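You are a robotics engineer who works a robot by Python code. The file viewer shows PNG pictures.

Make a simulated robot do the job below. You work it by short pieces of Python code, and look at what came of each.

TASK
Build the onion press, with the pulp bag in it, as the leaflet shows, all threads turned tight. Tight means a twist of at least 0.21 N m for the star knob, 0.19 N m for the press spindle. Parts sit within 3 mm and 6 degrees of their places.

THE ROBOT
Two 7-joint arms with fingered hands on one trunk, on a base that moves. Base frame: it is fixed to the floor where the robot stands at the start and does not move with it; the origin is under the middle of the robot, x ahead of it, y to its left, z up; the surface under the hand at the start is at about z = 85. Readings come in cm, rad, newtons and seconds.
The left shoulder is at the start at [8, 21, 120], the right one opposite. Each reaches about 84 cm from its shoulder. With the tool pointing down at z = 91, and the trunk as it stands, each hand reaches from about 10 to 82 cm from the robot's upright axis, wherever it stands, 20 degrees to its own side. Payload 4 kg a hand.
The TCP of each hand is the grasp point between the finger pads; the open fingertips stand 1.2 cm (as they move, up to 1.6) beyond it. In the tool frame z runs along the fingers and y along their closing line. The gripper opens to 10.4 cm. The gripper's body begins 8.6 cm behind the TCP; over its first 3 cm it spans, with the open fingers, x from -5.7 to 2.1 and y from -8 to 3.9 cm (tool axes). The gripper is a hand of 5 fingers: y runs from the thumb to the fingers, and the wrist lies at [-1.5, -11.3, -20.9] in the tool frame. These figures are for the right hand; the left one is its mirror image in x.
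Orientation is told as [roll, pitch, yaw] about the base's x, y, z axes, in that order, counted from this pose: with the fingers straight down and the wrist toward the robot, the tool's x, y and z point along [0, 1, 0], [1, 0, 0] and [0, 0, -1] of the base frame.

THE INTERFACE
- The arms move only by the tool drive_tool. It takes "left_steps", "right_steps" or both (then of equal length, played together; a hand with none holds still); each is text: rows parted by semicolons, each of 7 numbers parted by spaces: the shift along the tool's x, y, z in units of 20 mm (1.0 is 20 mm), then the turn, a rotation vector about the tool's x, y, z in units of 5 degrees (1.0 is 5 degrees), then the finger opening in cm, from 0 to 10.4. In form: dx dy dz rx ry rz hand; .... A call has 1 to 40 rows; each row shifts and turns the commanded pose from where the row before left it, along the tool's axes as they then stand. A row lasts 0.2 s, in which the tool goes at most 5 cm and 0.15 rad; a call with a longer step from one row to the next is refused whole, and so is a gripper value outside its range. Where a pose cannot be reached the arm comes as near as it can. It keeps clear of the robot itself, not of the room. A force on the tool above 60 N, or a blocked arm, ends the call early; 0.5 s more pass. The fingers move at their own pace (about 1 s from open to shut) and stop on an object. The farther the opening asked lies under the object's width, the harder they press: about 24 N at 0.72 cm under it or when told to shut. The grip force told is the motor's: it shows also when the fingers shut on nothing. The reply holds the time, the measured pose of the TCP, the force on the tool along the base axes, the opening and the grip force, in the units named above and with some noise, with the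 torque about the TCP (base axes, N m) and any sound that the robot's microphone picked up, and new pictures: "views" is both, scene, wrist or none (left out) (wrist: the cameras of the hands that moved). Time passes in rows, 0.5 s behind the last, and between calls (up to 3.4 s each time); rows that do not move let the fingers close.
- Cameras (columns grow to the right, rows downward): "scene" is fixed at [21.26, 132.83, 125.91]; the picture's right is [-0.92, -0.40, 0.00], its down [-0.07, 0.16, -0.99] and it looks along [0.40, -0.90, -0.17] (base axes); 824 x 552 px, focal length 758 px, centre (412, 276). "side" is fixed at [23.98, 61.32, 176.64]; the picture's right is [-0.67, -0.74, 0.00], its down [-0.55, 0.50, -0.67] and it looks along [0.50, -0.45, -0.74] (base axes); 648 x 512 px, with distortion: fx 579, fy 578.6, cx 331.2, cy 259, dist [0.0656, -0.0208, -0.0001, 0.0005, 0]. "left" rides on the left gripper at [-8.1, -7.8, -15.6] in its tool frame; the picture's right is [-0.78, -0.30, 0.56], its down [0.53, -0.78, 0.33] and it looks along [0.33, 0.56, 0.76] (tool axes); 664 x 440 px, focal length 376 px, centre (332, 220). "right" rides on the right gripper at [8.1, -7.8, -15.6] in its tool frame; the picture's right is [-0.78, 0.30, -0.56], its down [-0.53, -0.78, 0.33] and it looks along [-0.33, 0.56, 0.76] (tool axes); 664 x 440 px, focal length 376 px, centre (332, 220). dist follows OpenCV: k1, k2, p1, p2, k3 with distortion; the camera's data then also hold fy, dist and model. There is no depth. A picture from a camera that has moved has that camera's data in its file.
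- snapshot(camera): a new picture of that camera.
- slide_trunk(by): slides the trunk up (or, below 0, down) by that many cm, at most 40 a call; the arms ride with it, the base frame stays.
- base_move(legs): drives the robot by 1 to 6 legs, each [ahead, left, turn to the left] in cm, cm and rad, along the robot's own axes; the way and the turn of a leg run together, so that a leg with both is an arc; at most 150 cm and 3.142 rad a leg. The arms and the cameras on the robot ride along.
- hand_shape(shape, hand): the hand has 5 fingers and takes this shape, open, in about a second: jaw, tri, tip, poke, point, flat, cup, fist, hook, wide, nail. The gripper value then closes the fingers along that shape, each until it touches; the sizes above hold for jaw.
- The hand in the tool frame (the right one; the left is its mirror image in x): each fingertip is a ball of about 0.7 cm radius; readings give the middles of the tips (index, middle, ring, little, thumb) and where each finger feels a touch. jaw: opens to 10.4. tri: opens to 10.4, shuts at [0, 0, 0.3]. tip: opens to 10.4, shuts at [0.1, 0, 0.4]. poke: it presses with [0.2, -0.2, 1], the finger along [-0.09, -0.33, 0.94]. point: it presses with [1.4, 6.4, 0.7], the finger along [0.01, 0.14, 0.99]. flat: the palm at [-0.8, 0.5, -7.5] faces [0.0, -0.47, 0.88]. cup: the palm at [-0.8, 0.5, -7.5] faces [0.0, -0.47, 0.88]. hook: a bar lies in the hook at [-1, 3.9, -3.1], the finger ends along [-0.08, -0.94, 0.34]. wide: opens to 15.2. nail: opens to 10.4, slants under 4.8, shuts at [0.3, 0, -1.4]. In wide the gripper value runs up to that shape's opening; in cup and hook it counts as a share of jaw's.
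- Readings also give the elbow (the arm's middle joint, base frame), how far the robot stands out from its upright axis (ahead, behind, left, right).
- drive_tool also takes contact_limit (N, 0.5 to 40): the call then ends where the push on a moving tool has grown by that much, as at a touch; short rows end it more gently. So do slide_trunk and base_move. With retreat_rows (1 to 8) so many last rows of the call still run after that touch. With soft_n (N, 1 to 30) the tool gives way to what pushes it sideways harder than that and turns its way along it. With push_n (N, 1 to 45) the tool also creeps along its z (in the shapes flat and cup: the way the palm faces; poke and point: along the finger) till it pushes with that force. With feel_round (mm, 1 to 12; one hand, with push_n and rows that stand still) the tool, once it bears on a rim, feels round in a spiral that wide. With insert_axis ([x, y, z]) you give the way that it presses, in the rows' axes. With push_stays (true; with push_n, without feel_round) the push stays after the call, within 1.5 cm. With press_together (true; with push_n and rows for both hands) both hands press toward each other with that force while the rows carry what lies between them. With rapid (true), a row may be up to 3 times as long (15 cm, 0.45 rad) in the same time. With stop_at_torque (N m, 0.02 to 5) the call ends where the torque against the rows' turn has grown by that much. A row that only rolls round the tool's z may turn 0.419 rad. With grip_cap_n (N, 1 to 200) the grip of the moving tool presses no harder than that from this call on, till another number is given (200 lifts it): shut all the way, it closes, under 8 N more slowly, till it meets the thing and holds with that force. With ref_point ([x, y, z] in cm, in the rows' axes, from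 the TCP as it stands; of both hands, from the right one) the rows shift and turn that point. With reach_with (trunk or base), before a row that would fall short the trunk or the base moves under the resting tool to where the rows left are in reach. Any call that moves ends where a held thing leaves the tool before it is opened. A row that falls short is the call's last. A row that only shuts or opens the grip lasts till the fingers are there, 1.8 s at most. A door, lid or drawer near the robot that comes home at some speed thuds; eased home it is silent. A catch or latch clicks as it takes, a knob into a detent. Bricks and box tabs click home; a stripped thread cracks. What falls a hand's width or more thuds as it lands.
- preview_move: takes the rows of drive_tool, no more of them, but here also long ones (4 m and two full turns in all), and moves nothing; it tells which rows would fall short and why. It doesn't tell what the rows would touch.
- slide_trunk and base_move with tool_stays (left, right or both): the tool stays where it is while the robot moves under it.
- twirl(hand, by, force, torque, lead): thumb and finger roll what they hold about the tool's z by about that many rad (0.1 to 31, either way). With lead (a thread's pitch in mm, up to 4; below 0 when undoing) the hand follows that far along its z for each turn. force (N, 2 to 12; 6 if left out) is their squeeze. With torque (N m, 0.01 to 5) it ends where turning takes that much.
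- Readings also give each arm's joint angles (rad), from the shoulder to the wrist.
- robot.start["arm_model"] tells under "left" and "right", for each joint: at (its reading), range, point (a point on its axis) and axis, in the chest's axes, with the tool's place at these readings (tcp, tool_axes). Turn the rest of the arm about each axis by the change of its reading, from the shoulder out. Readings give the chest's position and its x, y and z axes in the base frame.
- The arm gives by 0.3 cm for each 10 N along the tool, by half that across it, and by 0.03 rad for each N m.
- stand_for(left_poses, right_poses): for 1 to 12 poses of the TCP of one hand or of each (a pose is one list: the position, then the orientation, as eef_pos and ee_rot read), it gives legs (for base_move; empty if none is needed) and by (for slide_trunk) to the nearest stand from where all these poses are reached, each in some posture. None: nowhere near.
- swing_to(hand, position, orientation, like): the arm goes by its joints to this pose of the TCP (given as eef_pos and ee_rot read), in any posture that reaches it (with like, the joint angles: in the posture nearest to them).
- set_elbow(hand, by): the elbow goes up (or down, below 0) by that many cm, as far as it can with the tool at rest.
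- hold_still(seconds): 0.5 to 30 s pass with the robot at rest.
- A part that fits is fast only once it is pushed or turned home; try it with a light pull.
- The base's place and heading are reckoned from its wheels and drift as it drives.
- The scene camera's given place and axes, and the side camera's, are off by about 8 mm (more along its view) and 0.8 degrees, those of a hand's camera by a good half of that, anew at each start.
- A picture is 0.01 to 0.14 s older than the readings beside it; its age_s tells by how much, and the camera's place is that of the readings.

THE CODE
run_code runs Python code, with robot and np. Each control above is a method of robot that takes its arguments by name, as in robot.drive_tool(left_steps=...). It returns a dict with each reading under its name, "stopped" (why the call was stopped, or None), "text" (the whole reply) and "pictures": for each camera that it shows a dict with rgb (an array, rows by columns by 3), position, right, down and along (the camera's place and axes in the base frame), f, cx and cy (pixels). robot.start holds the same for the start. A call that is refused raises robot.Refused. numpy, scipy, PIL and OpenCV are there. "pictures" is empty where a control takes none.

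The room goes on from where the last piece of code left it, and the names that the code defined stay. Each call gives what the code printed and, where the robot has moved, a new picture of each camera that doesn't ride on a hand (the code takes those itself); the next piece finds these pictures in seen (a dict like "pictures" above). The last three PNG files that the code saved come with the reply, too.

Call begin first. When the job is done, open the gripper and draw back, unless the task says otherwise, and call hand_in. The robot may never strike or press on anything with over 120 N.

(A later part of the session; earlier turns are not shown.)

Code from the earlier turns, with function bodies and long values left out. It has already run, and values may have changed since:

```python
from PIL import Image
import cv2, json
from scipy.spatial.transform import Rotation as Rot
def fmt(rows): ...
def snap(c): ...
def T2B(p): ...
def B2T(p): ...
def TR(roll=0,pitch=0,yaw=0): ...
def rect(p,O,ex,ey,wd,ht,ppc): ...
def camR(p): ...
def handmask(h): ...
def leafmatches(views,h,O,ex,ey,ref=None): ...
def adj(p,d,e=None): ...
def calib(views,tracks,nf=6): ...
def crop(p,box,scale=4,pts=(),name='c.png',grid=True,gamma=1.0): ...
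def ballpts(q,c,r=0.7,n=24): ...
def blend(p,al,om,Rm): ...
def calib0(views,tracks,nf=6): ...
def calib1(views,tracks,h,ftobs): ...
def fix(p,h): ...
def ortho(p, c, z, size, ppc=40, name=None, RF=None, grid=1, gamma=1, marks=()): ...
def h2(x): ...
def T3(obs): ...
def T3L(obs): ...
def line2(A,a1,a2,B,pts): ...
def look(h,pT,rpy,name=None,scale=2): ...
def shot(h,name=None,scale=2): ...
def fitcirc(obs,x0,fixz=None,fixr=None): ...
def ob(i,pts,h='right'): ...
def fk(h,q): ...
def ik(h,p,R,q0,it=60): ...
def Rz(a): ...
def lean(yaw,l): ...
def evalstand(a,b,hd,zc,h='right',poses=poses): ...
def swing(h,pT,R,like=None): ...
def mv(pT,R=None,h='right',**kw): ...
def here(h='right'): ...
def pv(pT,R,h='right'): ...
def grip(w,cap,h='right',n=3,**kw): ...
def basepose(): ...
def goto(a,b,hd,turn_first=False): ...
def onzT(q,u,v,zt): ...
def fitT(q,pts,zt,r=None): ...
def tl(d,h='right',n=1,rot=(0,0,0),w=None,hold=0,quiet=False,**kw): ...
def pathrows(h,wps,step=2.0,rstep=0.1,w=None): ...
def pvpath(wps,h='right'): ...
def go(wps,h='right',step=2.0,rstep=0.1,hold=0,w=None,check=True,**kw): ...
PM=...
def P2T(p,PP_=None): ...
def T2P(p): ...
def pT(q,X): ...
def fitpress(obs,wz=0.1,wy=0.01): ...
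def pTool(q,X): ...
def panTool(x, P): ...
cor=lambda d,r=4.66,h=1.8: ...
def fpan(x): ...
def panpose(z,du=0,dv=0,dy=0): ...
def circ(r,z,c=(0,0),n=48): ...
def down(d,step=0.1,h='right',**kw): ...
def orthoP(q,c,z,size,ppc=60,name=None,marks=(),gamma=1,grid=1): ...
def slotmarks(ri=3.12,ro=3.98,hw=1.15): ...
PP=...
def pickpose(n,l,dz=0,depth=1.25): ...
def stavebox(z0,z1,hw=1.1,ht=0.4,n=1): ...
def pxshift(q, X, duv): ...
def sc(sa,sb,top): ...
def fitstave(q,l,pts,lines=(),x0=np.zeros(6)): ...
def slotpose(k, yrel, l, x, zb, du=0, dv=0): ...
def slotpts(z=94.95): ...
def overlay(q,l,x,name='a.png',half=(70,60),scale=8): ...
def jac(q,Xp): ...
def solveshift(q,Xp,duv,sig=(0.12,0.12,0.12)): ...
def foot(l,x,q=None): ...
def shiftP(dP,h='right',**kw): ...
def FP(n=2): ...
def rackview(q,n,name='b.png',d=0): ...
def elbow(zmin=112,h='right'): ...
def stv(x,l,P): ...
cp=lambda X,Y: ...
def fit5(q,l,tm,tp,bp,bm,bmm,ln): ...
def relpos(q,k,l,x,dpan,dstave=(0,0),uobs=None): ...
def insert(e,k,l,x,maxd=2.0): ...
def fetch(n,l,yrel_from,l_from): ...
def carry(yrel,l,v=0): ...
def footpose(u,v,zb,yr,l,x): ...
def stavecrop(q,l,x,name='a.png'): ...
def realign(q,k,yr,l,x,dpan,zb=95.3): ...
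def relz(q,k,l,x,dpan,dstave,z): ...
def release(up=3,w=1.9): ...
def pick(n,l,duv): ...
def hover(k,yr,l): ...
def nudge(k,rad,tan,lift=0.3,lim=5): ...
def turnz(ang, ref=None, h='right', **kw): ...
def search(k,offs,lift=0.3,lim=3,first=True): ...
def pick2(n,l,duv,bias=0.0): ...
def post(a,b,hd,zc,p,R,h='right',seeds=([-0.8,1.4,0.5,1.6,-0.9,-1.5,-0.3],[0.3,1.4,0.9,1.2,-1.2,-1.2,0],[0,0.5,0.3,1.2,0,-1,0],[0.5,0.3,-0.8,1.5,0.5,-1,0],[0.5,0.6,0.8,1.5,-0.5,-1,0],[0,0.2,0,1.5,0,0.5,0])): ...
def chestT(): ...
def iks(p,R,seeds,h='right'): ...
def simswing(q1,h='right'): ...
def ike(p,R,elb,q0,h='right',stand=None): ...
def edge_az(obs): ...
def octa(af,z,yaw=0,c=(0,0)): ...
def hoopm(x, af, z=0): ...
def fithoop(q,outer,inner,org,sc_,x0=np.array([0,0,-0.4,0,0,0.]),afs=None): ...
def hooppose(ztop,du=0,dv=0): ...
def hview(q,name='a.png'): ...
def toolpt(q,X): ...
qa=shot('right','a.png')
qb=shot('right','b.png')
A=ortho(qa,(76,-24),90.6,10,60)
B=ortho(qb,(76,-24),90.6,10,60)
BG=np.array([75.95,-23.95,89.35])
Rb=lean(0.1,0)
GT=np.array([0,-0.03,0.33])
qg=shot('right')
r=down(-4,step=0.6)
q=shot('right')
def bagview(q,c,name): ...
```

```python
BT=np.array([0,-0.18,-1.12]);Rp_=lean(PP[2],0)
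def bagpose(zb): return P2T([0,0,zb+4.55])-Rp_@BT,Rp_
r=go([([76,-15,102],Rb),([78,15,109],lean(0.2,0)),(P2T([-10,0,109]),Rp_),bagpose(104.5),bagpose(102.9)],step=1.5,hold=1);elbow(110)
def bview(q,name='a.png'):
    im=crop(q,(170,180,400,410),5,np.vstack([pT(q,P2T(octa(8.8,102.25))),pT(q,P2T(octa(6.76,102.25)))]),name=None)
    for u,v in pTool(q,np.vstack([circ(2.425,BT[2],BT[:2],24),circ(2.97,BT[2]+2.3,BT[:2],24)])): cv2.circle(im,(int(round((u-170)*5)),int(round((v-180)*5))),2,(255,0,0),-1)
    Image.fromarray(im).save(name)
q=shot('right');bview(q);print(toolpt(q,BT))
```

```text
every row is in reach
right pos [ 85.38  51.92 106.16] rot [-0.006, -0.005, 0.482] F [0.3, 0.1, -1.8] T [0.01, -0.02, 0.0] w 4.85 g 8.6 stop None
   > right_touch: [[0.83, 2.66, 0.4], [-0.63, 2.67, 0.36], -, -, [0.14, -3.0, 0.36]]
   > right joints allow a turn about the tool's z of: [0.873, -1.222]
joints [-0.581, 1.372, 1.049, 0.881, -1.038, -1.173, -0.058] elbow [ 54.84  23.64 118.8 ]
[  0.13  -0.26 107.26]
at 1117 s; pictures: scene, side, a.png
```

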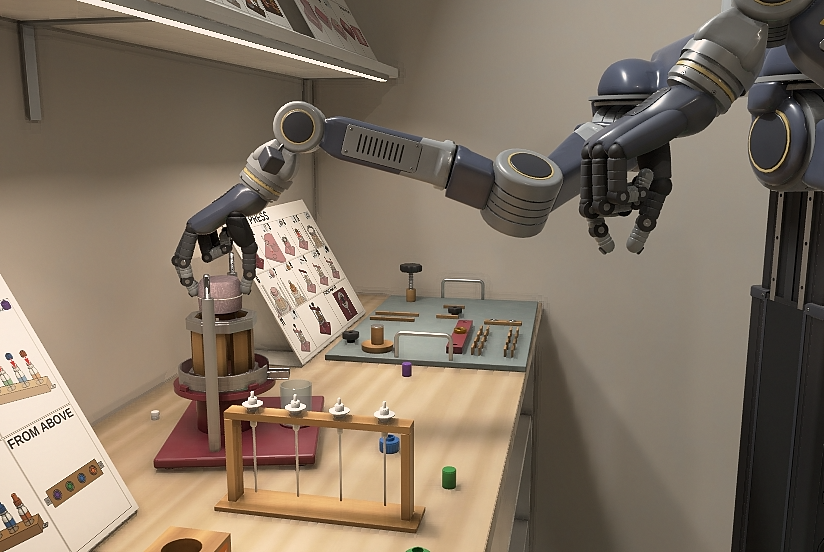

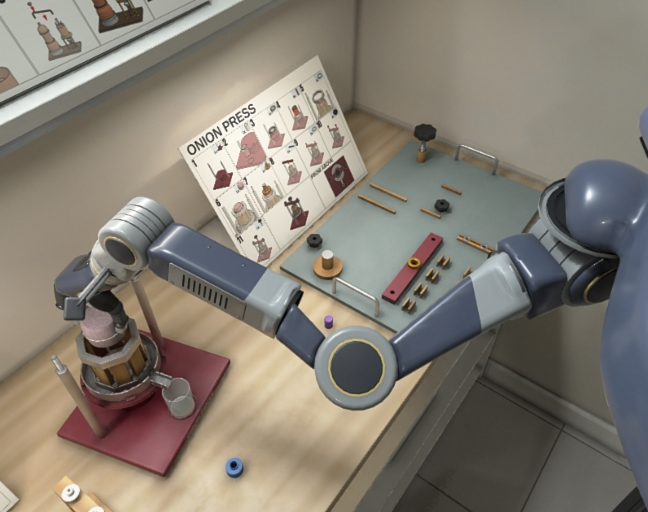

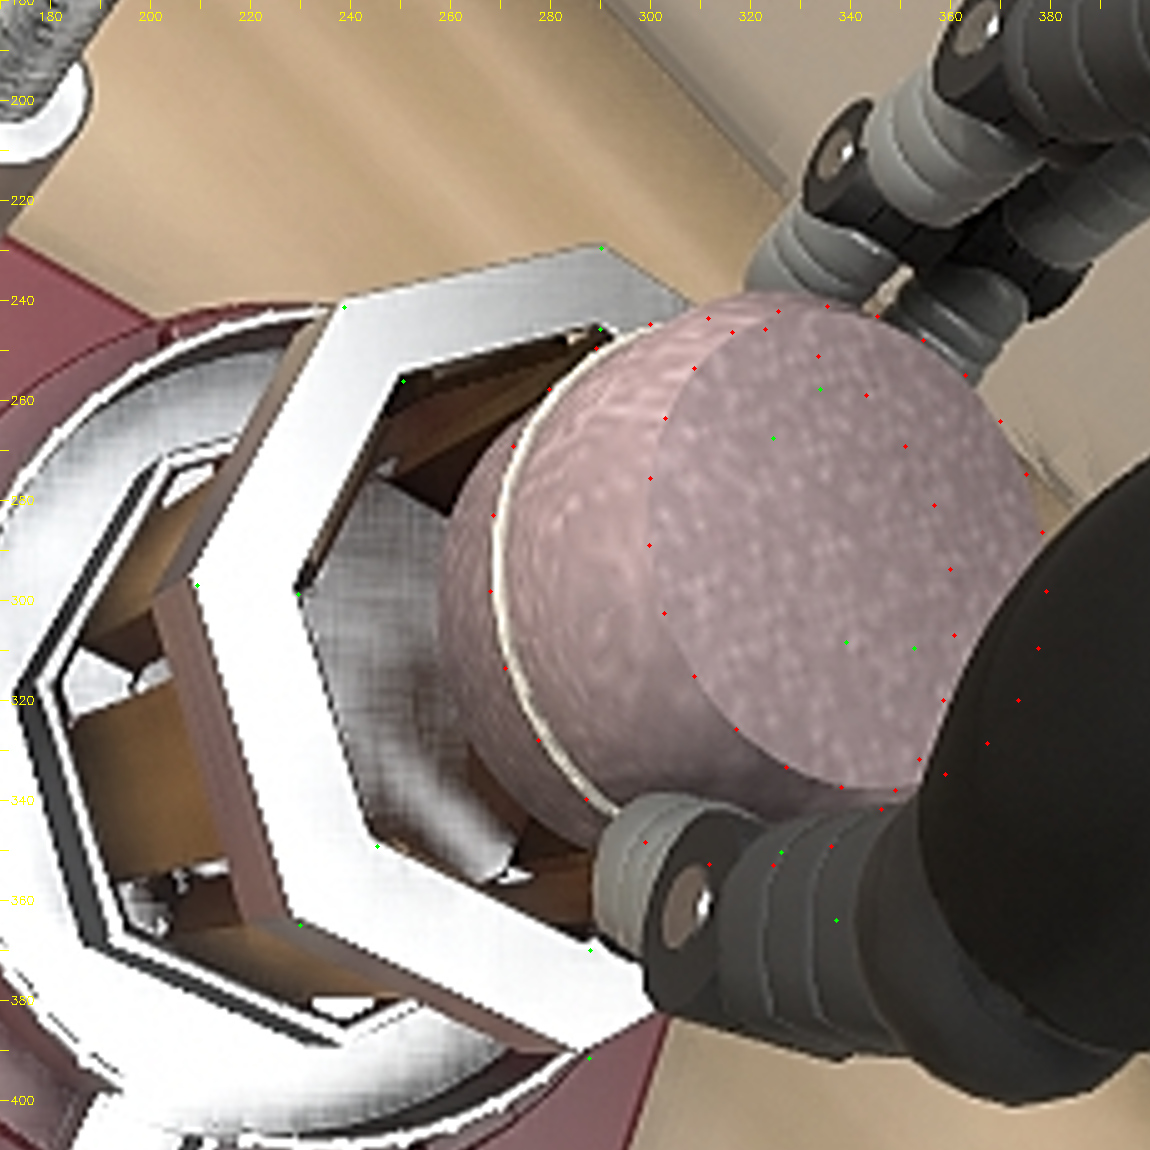

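```python
e0=toolpt(q,BT);J=jac(q,[0,0,102]);d=np.linalg.solve(J[:,:2],np.array([0,-0.3])-[-0.9,-1.2]);e=e0[:2]+d;print(e)
shiftP([-e[0],-e[1],0],hold=1,quiet=True)
r=down(2.7,step=0.15,contact_limit=2.5,hold=1);q=shot('right');bview(q);print(toolpt(q,BT),FP(1))
```

```text
[ 0.11 -0.34]
right pos [ 85.12  52.13 103.64] rot [-0.004, -0.009, 0.482] F [0.3, -0.2, 0.9] T [0.04, -0.04, 0.01] w 4.85 g 9.0 stop None
   > right_touch: [[1.0, 2.73, 0.69], [-0.74, 2.64, 0.37], -, -, [0.13, -2.93, 0.35]]
   > right joints allow a turn about the tool's z of: [0.873, -1.222]
[ -0.03   0.07 104.71] [ 0.49 -0.26  2.08]
at 1123 s; pictures: scene, side, a.png
```

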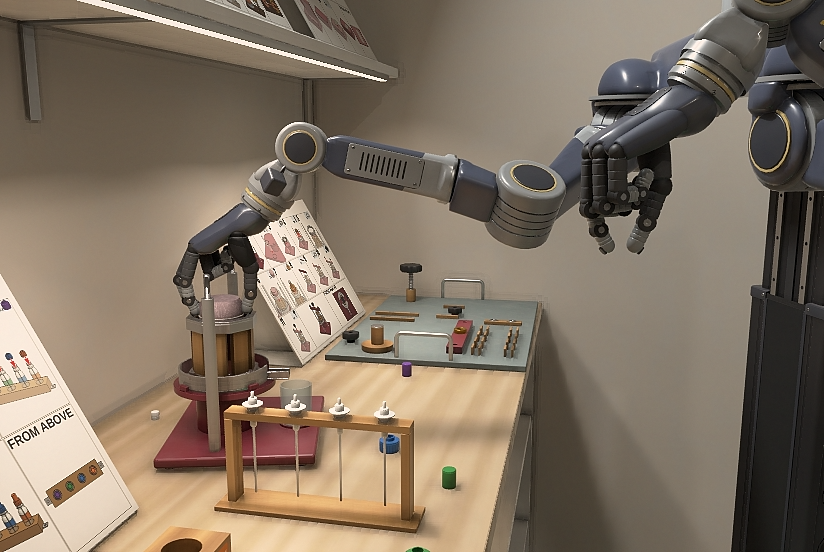

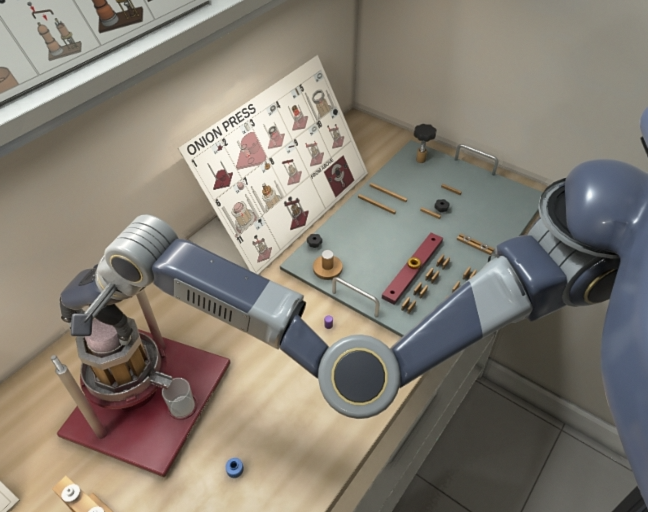

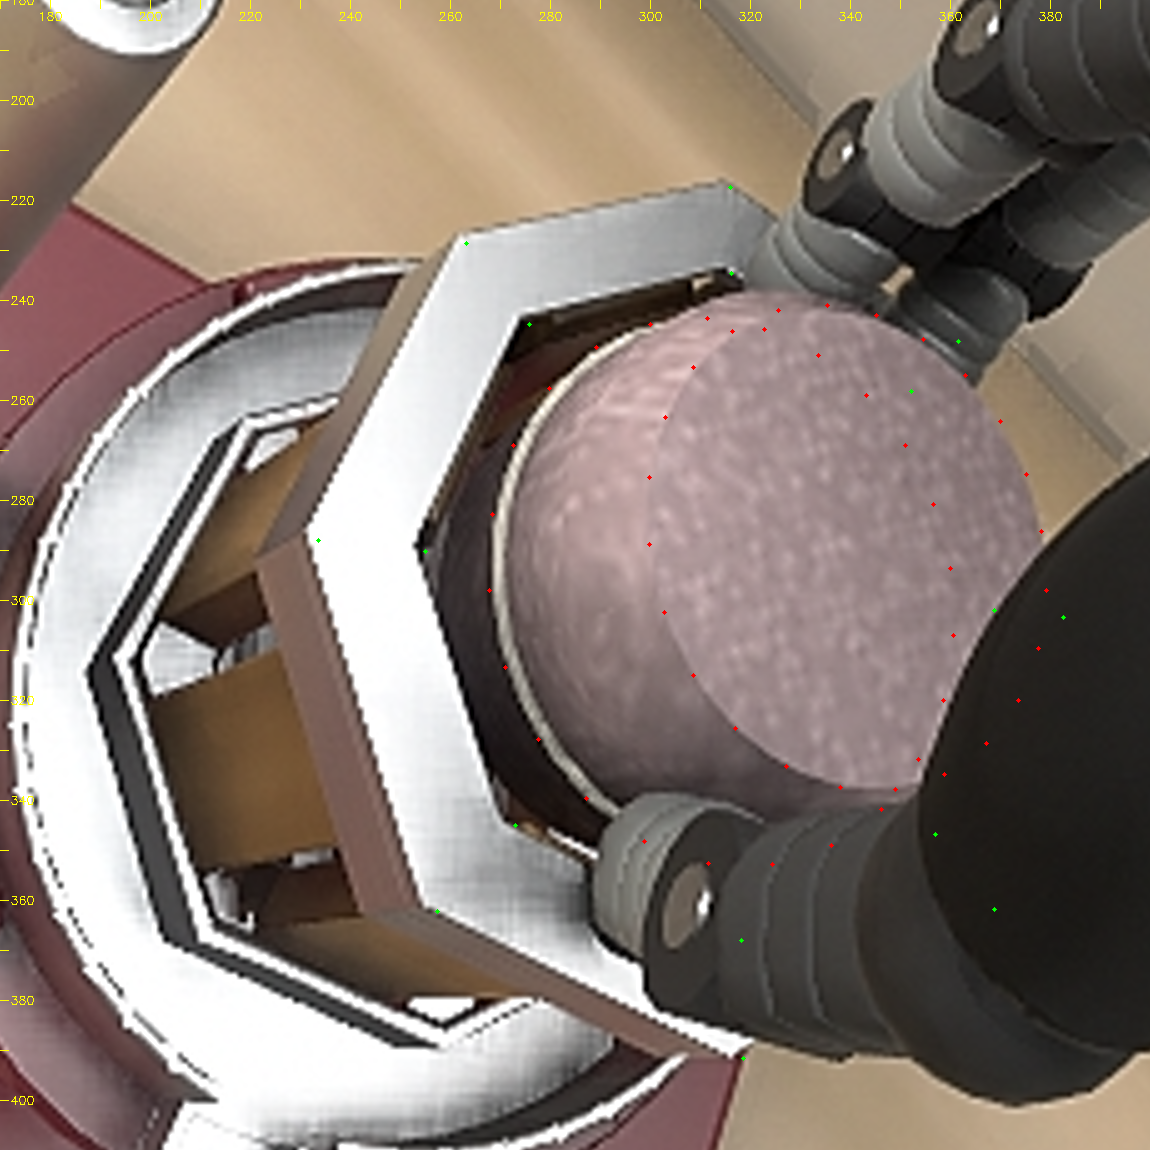

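```python
r=down(-0.15,quiet=True)
r=grip(0,1,n=6);q=shot('right');bview(q,'b.png')
r=tl([0,0,0],w=6.5,hold=3)
r=down(-3,step=0.6,quiet=True)
r=go([(P2T([-2,-3,109]),Rp_),(P2T([-3.5,-5.5,112]),Rp_)],quiet=True,hold=1,check=True) if False else None
r=go([(P2T([1.5,-2,112]),Rp_)],quiet=True,hold=1)
q=shot('right');crop(q,(100,180,400,440),4,pT(q,P2T(circ(2.425,99.5,(0,0),24))),name='a.png')
```

```text
right pos [ 85.12  52.11 103.65] rot [-0.005, -0.006, 0.481] F [0.3, 0.1, -0.8] T [0.01, 0.01, 0.01] w 5.06 g 0.9 stop None
   > right_touch: [[0.97, 2.64, 0.5], [-0.67, 2.52, 0.44], -, -, [0.11, -2.98, 0.24]]
   > right joints allow a turn about the tool's z of: [0.873, -1.222]
right pos [ 85.11  52.11 103.69] rot [-0.005, -0.006, 0.481] F [-1.8, 0.3, -0.1] T [0.01, 0.04, 0.0] w 6.62 g 0.1 stop None
   > right joints allow a turn about the tool's z of: [0.873, -1.222]
every row is in reach
at 1130 s; pictures: scene, side, b.png, a.png
```

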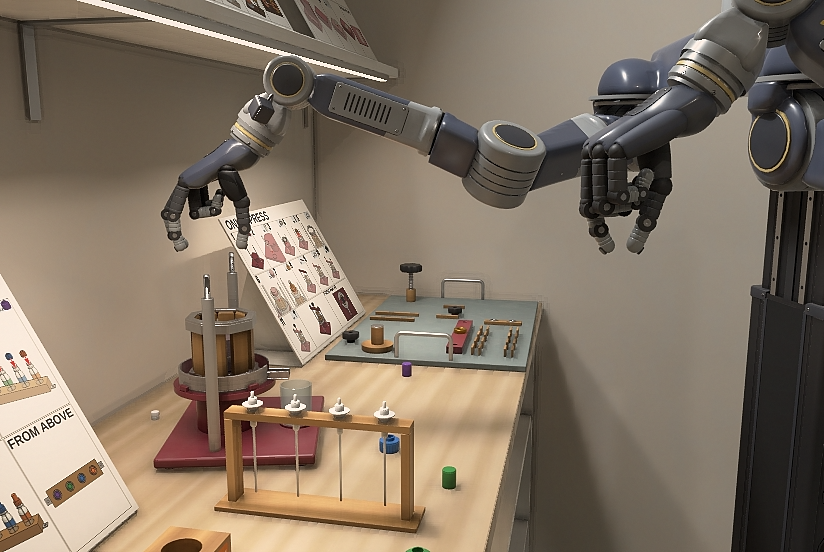

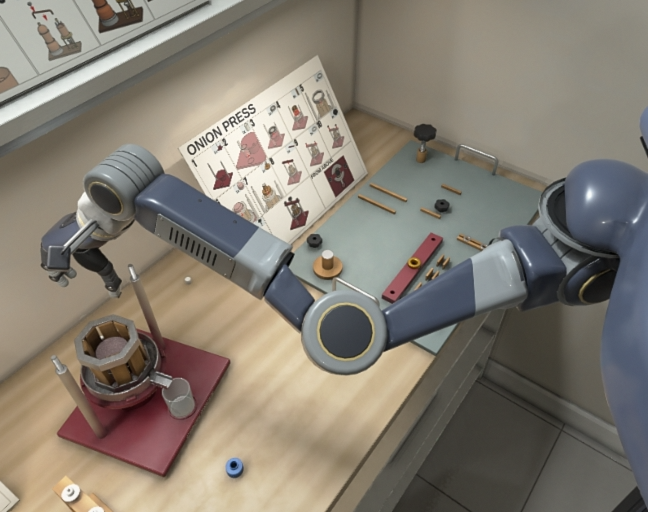

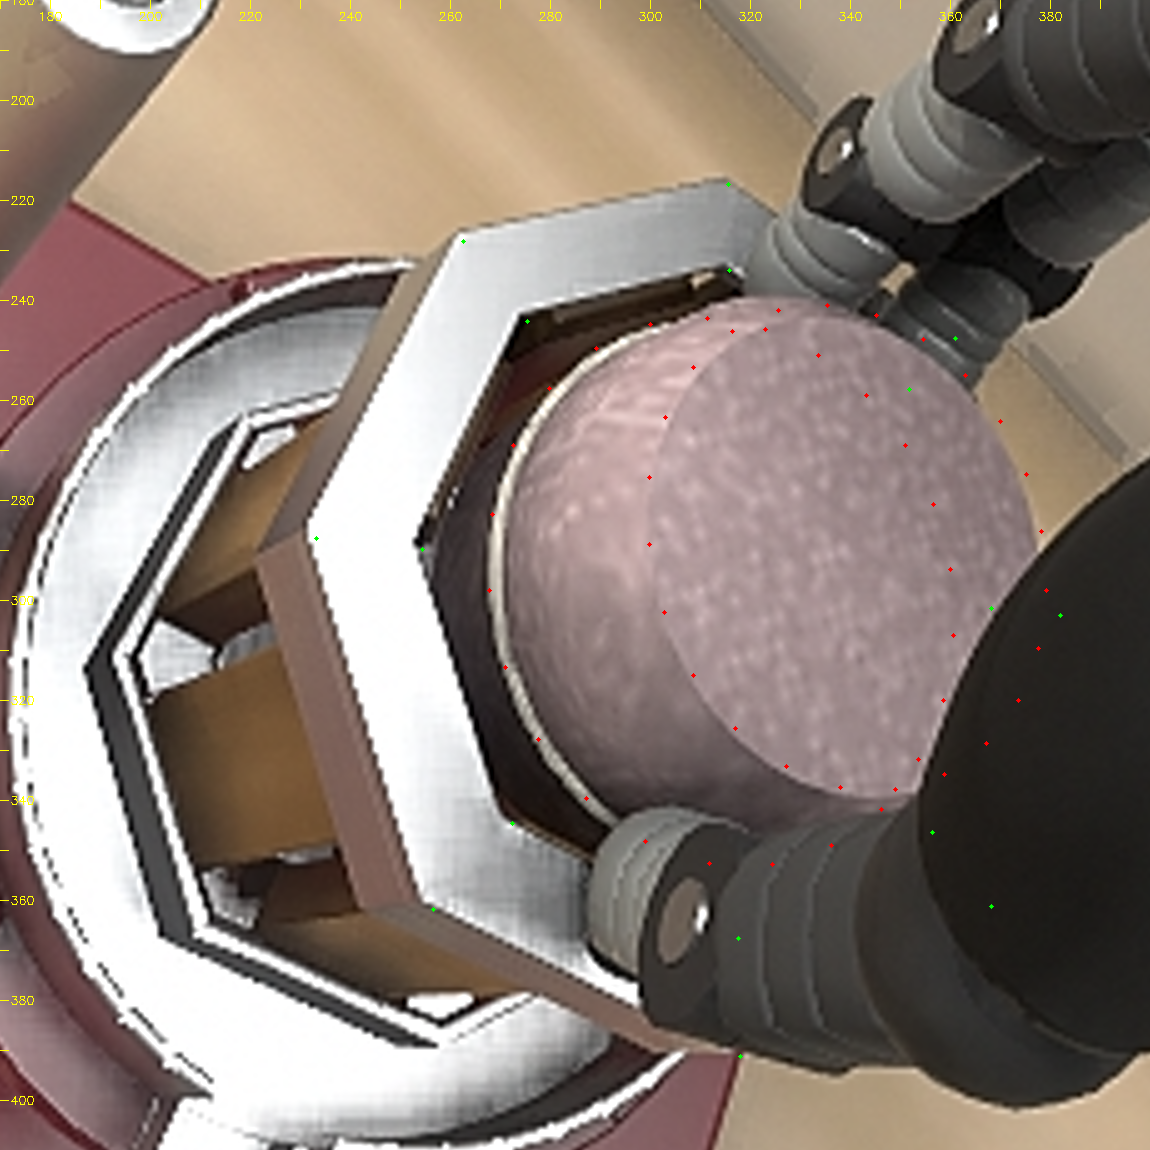

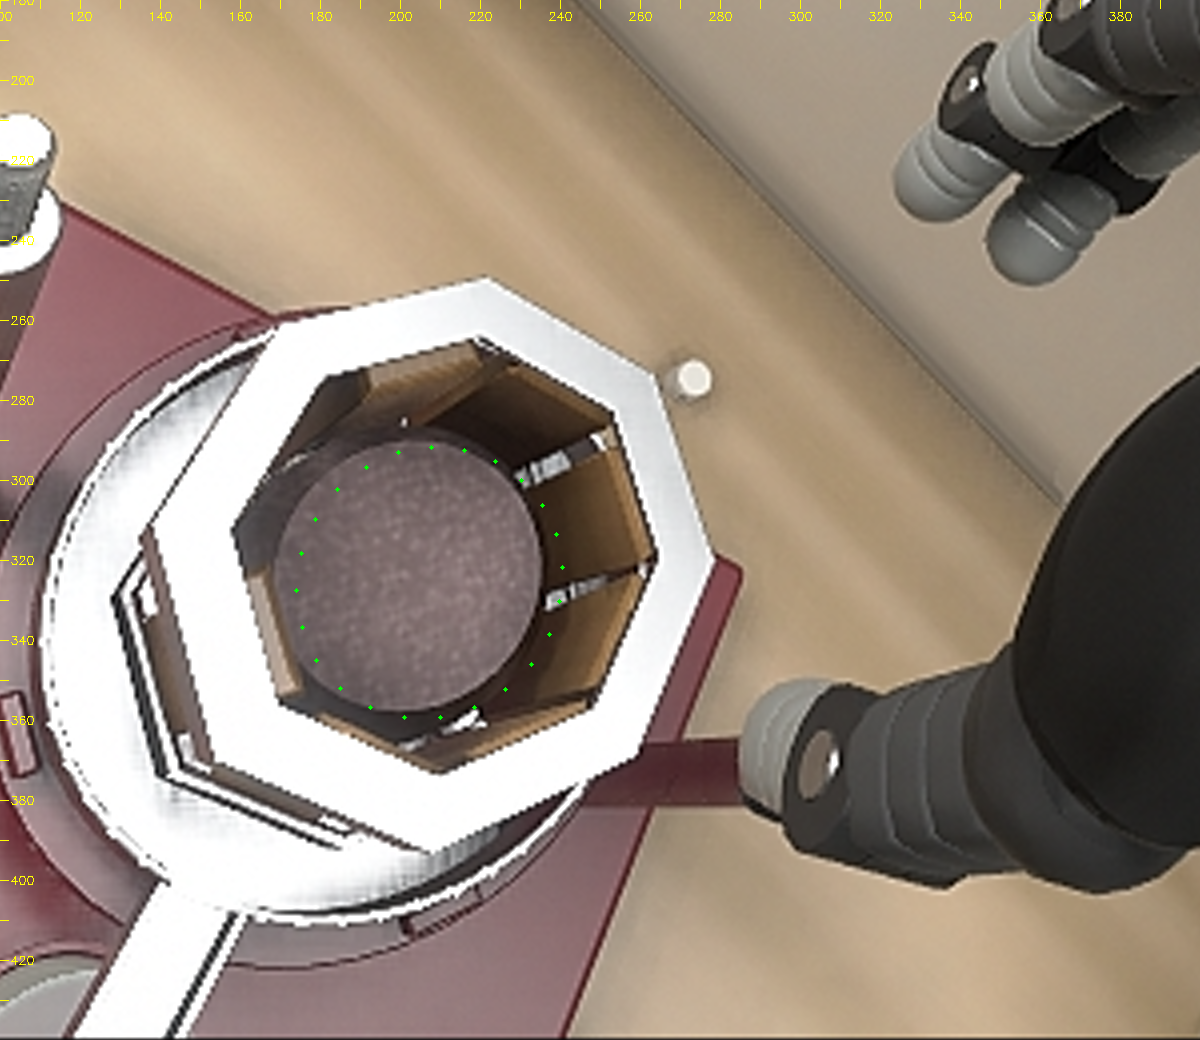

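```python
qa=q
r=go([(P2T([-5,2,108]),lean(PP[2]-0.7,0))],quiet=True,hold=1)
qb=shot('right')
ims=[]
for qq in (qa,qb):
    ims.append(np.hstack([orthoP(qq,(0,0),102.25,10,55,marks=octa(8.8,0)[:,:2]),orthoP(qq,(0,0),99.5,10,55,marks=circ(2.425,0,(0,0),24)[:,:2],gamma=0.7)]))
Image.fromarray(np.vstack(ims)).save('a.png')
```

```text
every row is in reach
at 1132 s; pictures: scene, side, a.png
```

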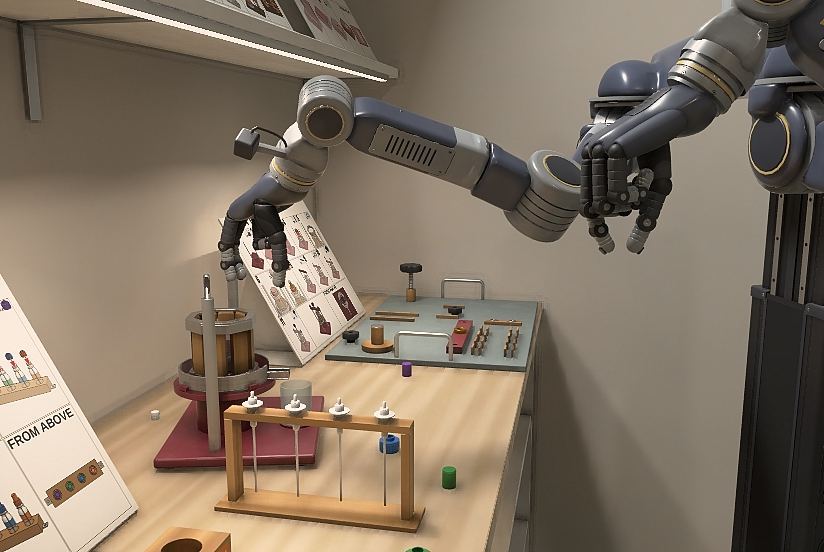

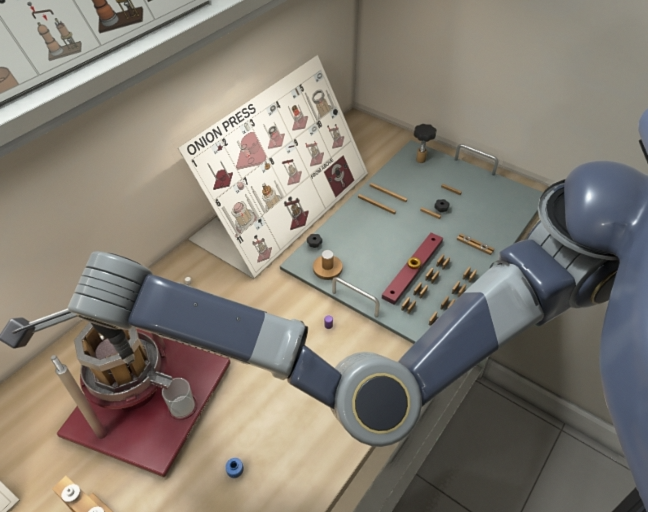

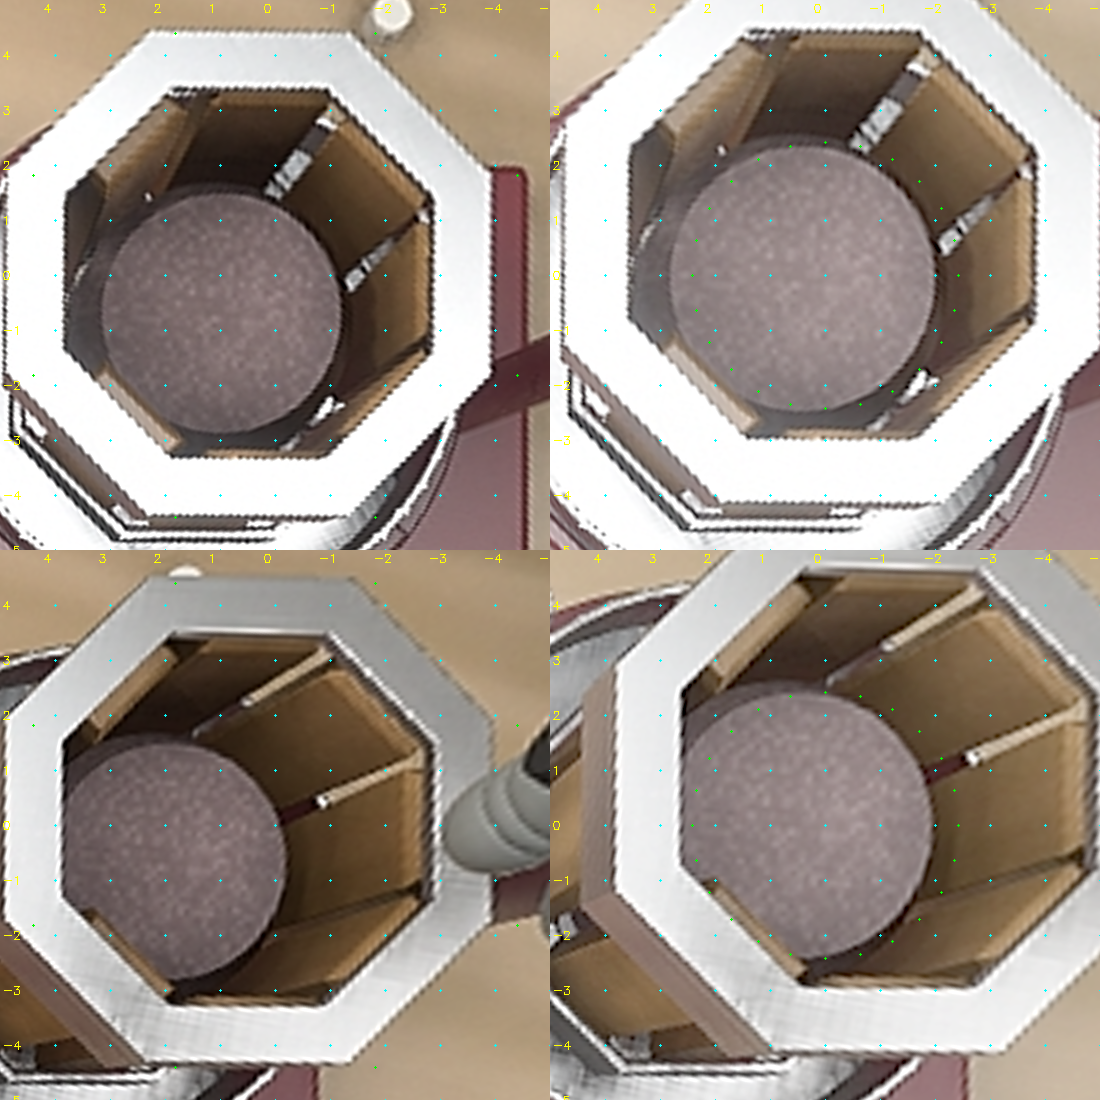

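```python
M=np.vstack([np.array(list(PM.values())),circ(5.93,95.35,(0,0),24),octa(8.8,102.25)])
crop(qa,(40,170,340,440),4,pT(qa,P2T(M)),name='a.png');crop(qb,(20,60,420,400),3.2,pT(qb,P2T(M)),name='b.png')
```

```text
at 1132 s; pictures: a.png, b.png
```

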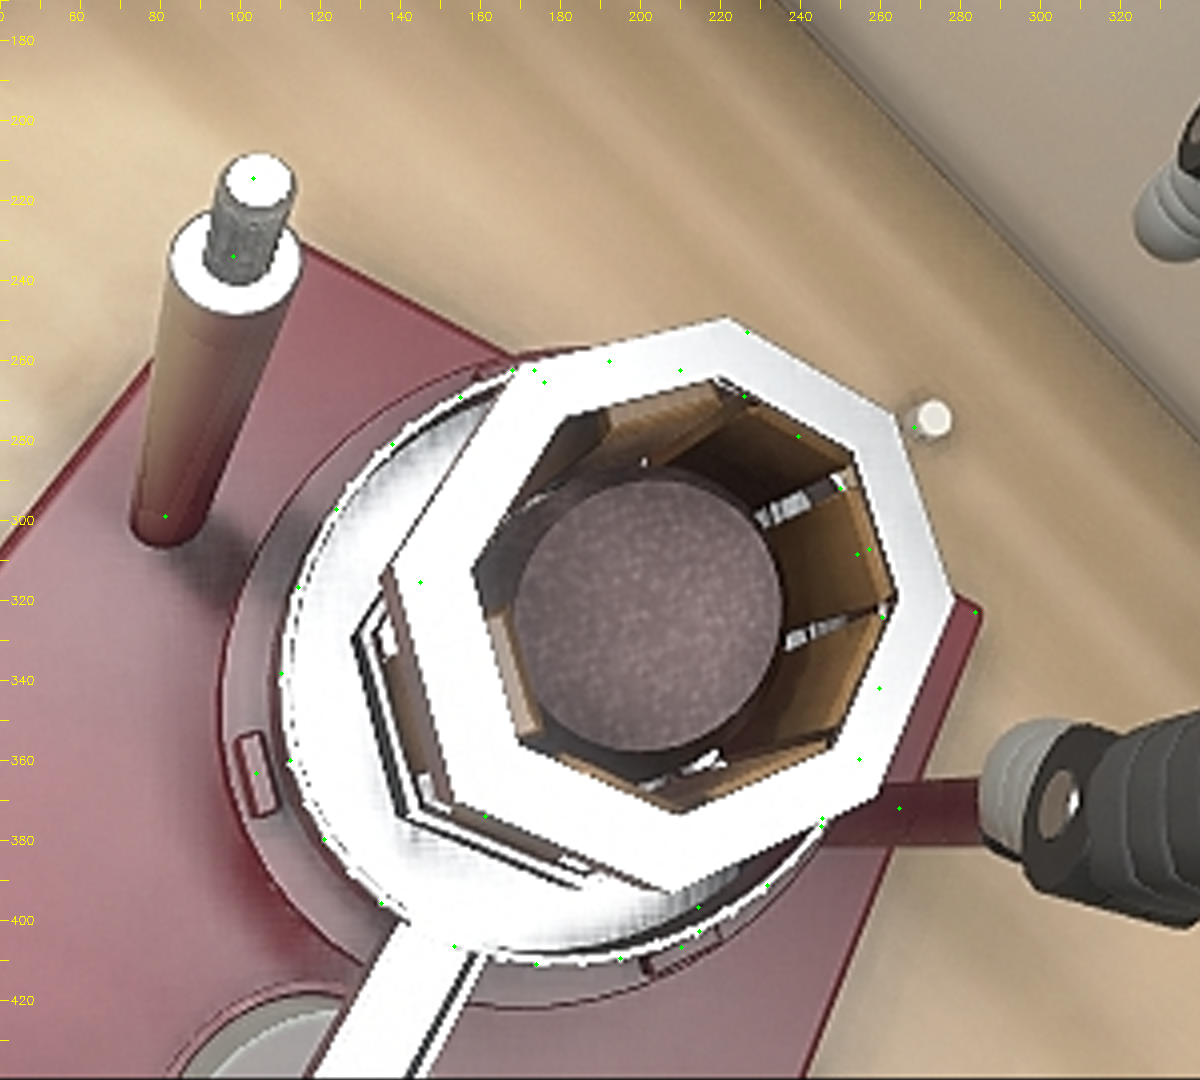

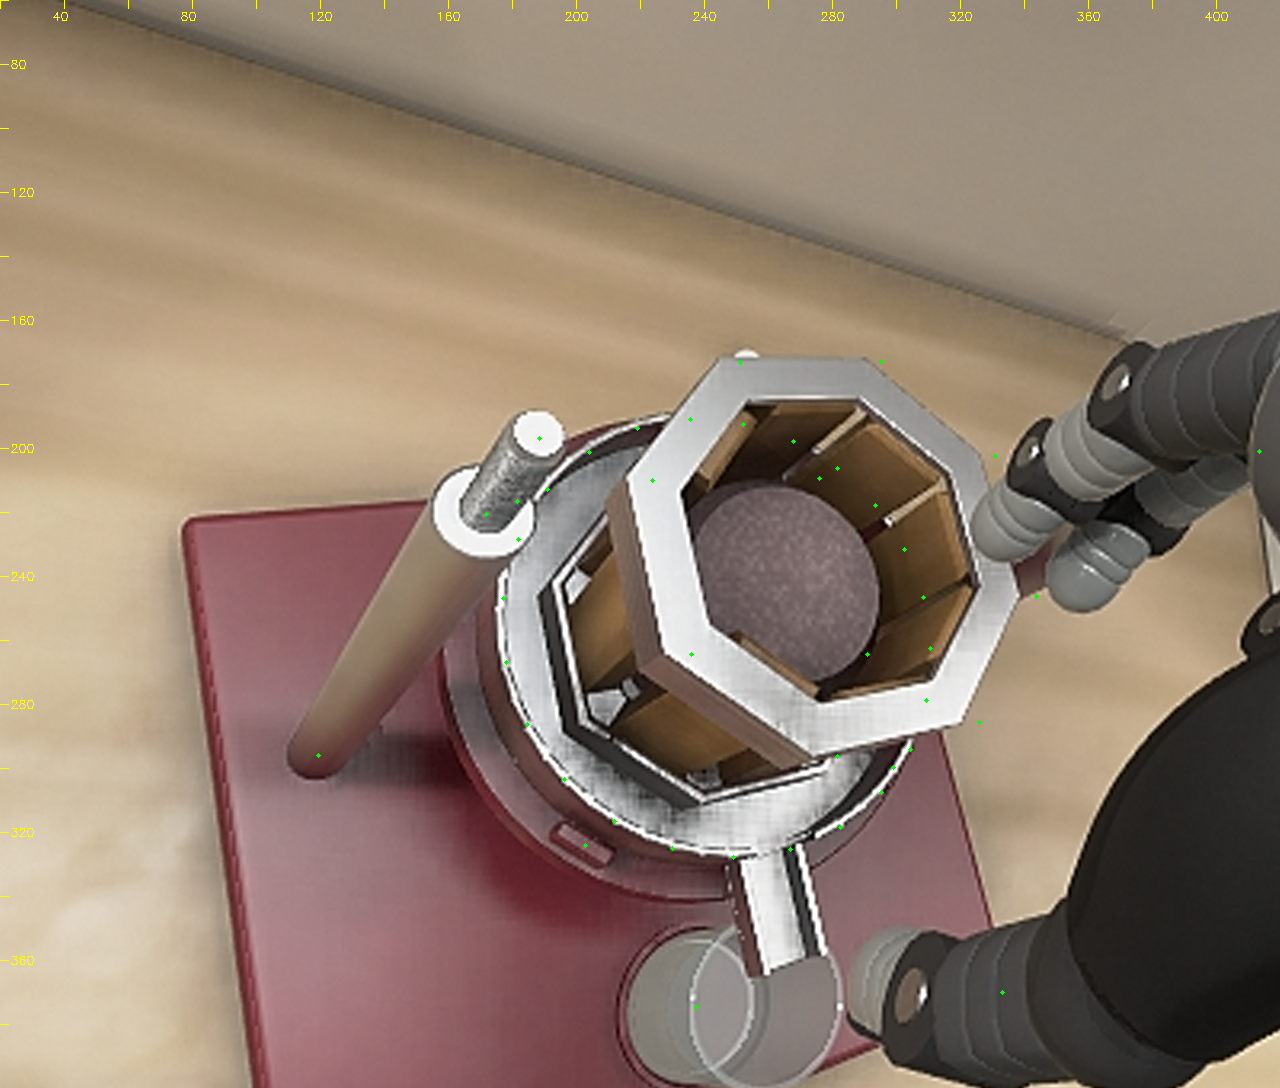

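```python
r=go([hooppose(108.0,0.03,0.43)],w=10.4,hold=3,quiet=True)
r=go([hooppose(102.35,0.03,0.43)],step=0.5,contact_limit=3,hold=1,quiet=True);assert not r['stopped']
r=grip(0,6,n=4)
def pview(q,name='a.png'):
    im=crop(q,(170,180,400,410),5,np.vstack([pT(q,P2T(octa(8.8,102.25))),pT(q,P2T(circ(5.93,95.35,(0,0),36))),pT(q,P2T(circ(2.425,99.5,(0,0),24))),pT(q,P2T(octa(8.65,94.95)))]),name=name,gamma=0.8)
q=shot('right');pview(q,'a.png')
r=shiftP([0,-0.8,0],n=8,hold=1,contact_limit=3)
q=shot('right');pview(q,'b.png');print(FP(1))
```

```text
every row is in reach
every row is in reach
right pos [ 84.6   52.64 101.63] rot [-0.009, 0.007, 0.479] F [-0.2, -0.1, 0.8] T [-0.03, 0.01, -0.03] w 8.25 g 5.9 stop None
   > right_touch: [[0.87, 4.56, -0.16], [-0.9, 4.57, 0.34], -, -, [-0.01, -4.21, 0.2]]
   > right joints allow a turn about the tool's z of: [0.873, -1.222]
right pos [ 85.05  52.06 101.64] rot [-0.009, 0.007, 0.479] F [0.2, 1.0, 0.1] T [-0.01, 0.0, -0.01] w 8.26 g 6.5 stop None
   > right_touch: [[0.88, 4.57, -0.23], [-0.95, 4.67, 0.43], -, -, [-0.01, -4.17, 0.13]]
   > right joints allow a turn about the tool's z of: [0.873, -1.222]
[ 0.09  0.11 -0.12]
at 1143 s; pictures: scene, side, a.png, b.png
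```

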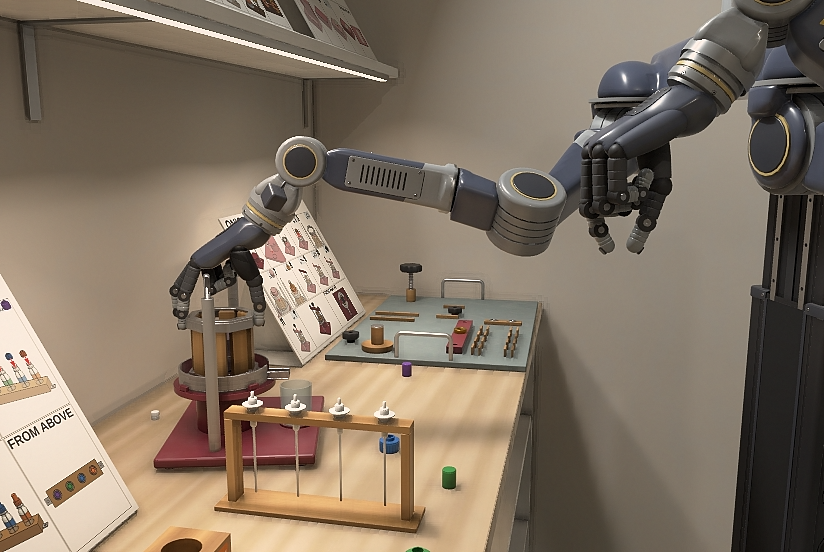

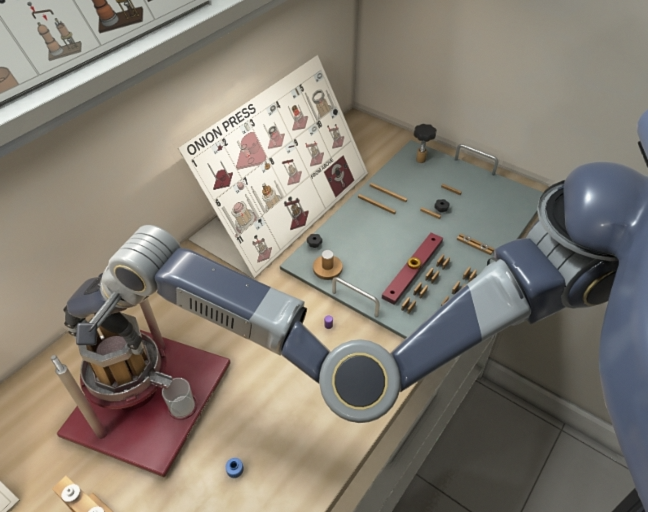

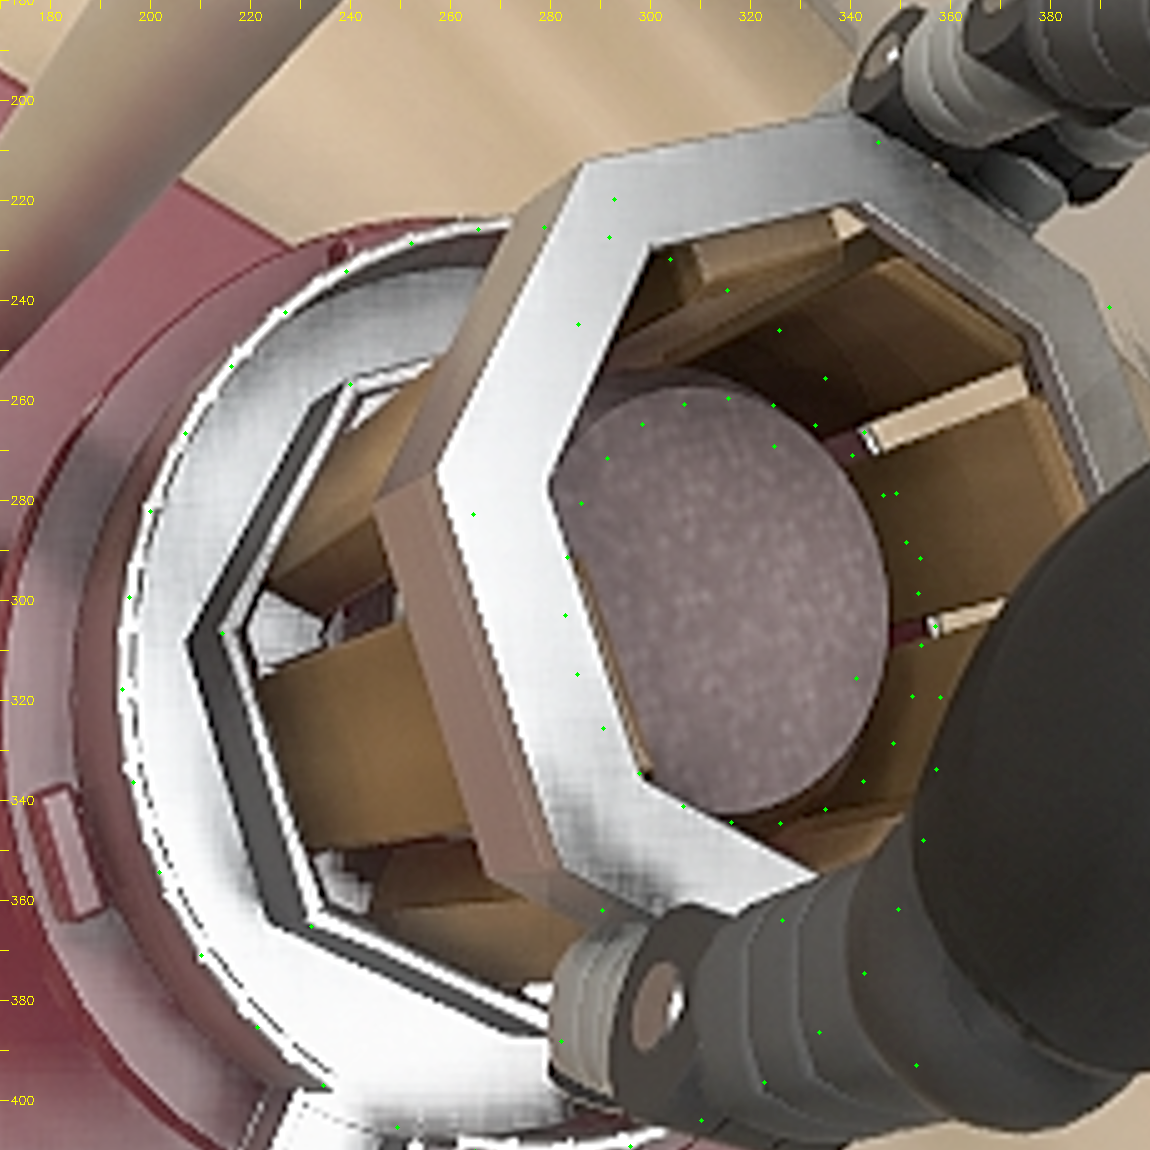

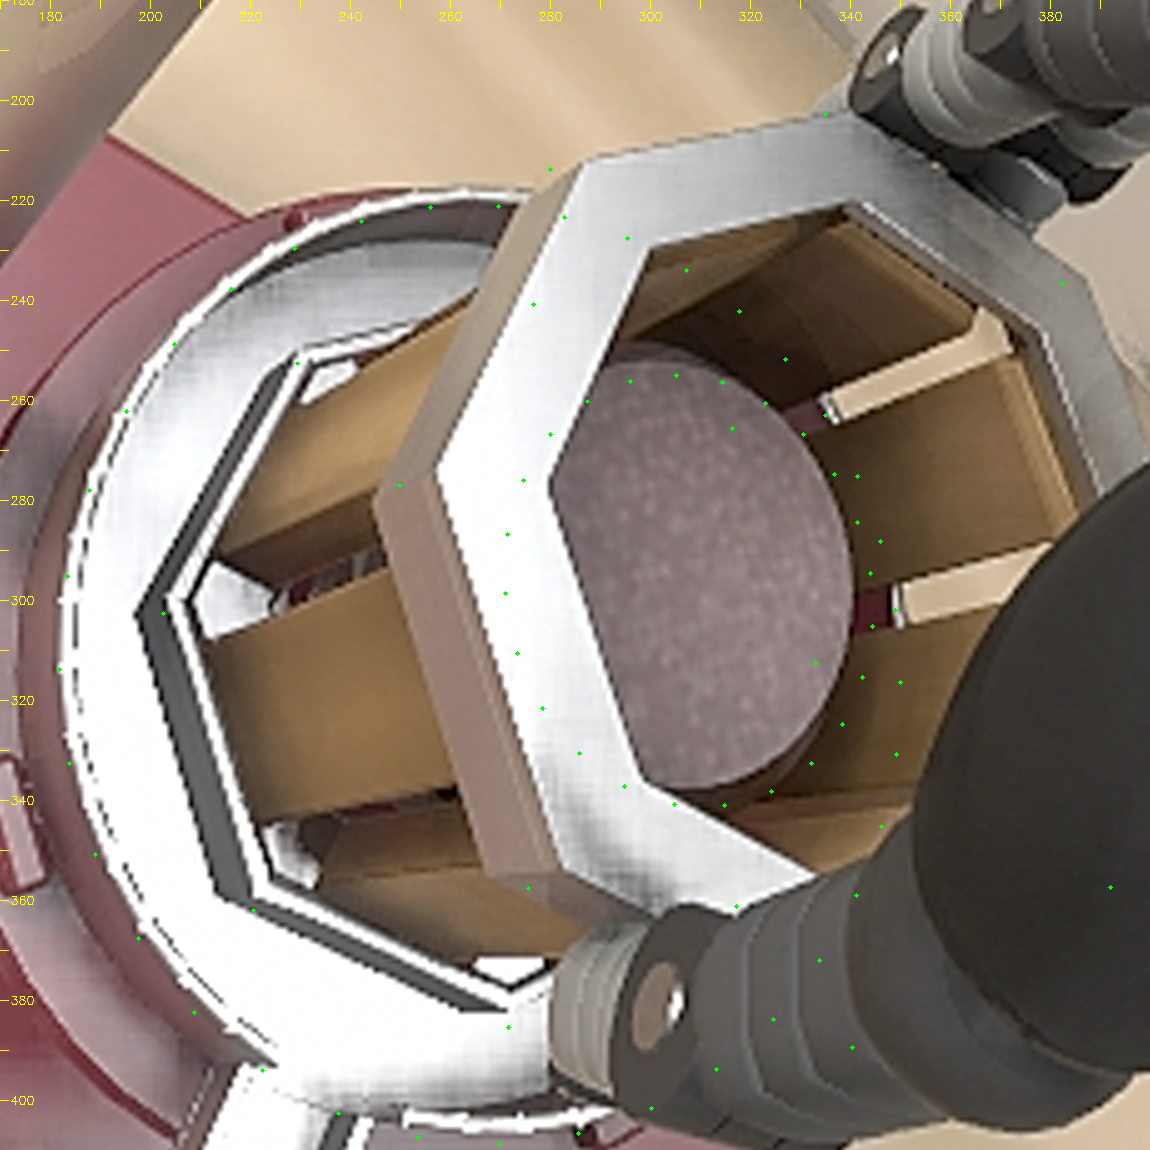

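```python
r=shiftP([-0.15,-0.45,0],n=9,hold=1,contact_limit=2.5)
q=shot('right');pview(q,'b.png');print(FP(1))
```

```text
right pos [ 84.95  51.5  101.64] rot [-0.009, 0.007, 0.479] F [0.0, 1.6, 0.3] T [-0.04, 0.03, -0.01] w 8.26 g 6.2 stop None
   > right_touch: [[0.91, 4.62, -0.1], [-0.97, 4.56, 0.41], -, -, [-0.08, -4.28, 0.21]]
   > right joints allow a turn about the tool's z of: [0.873, -1.222]
[ 0.22  1.56 -0.21]
at 1147 s; pictures: scene, side, b.png
```

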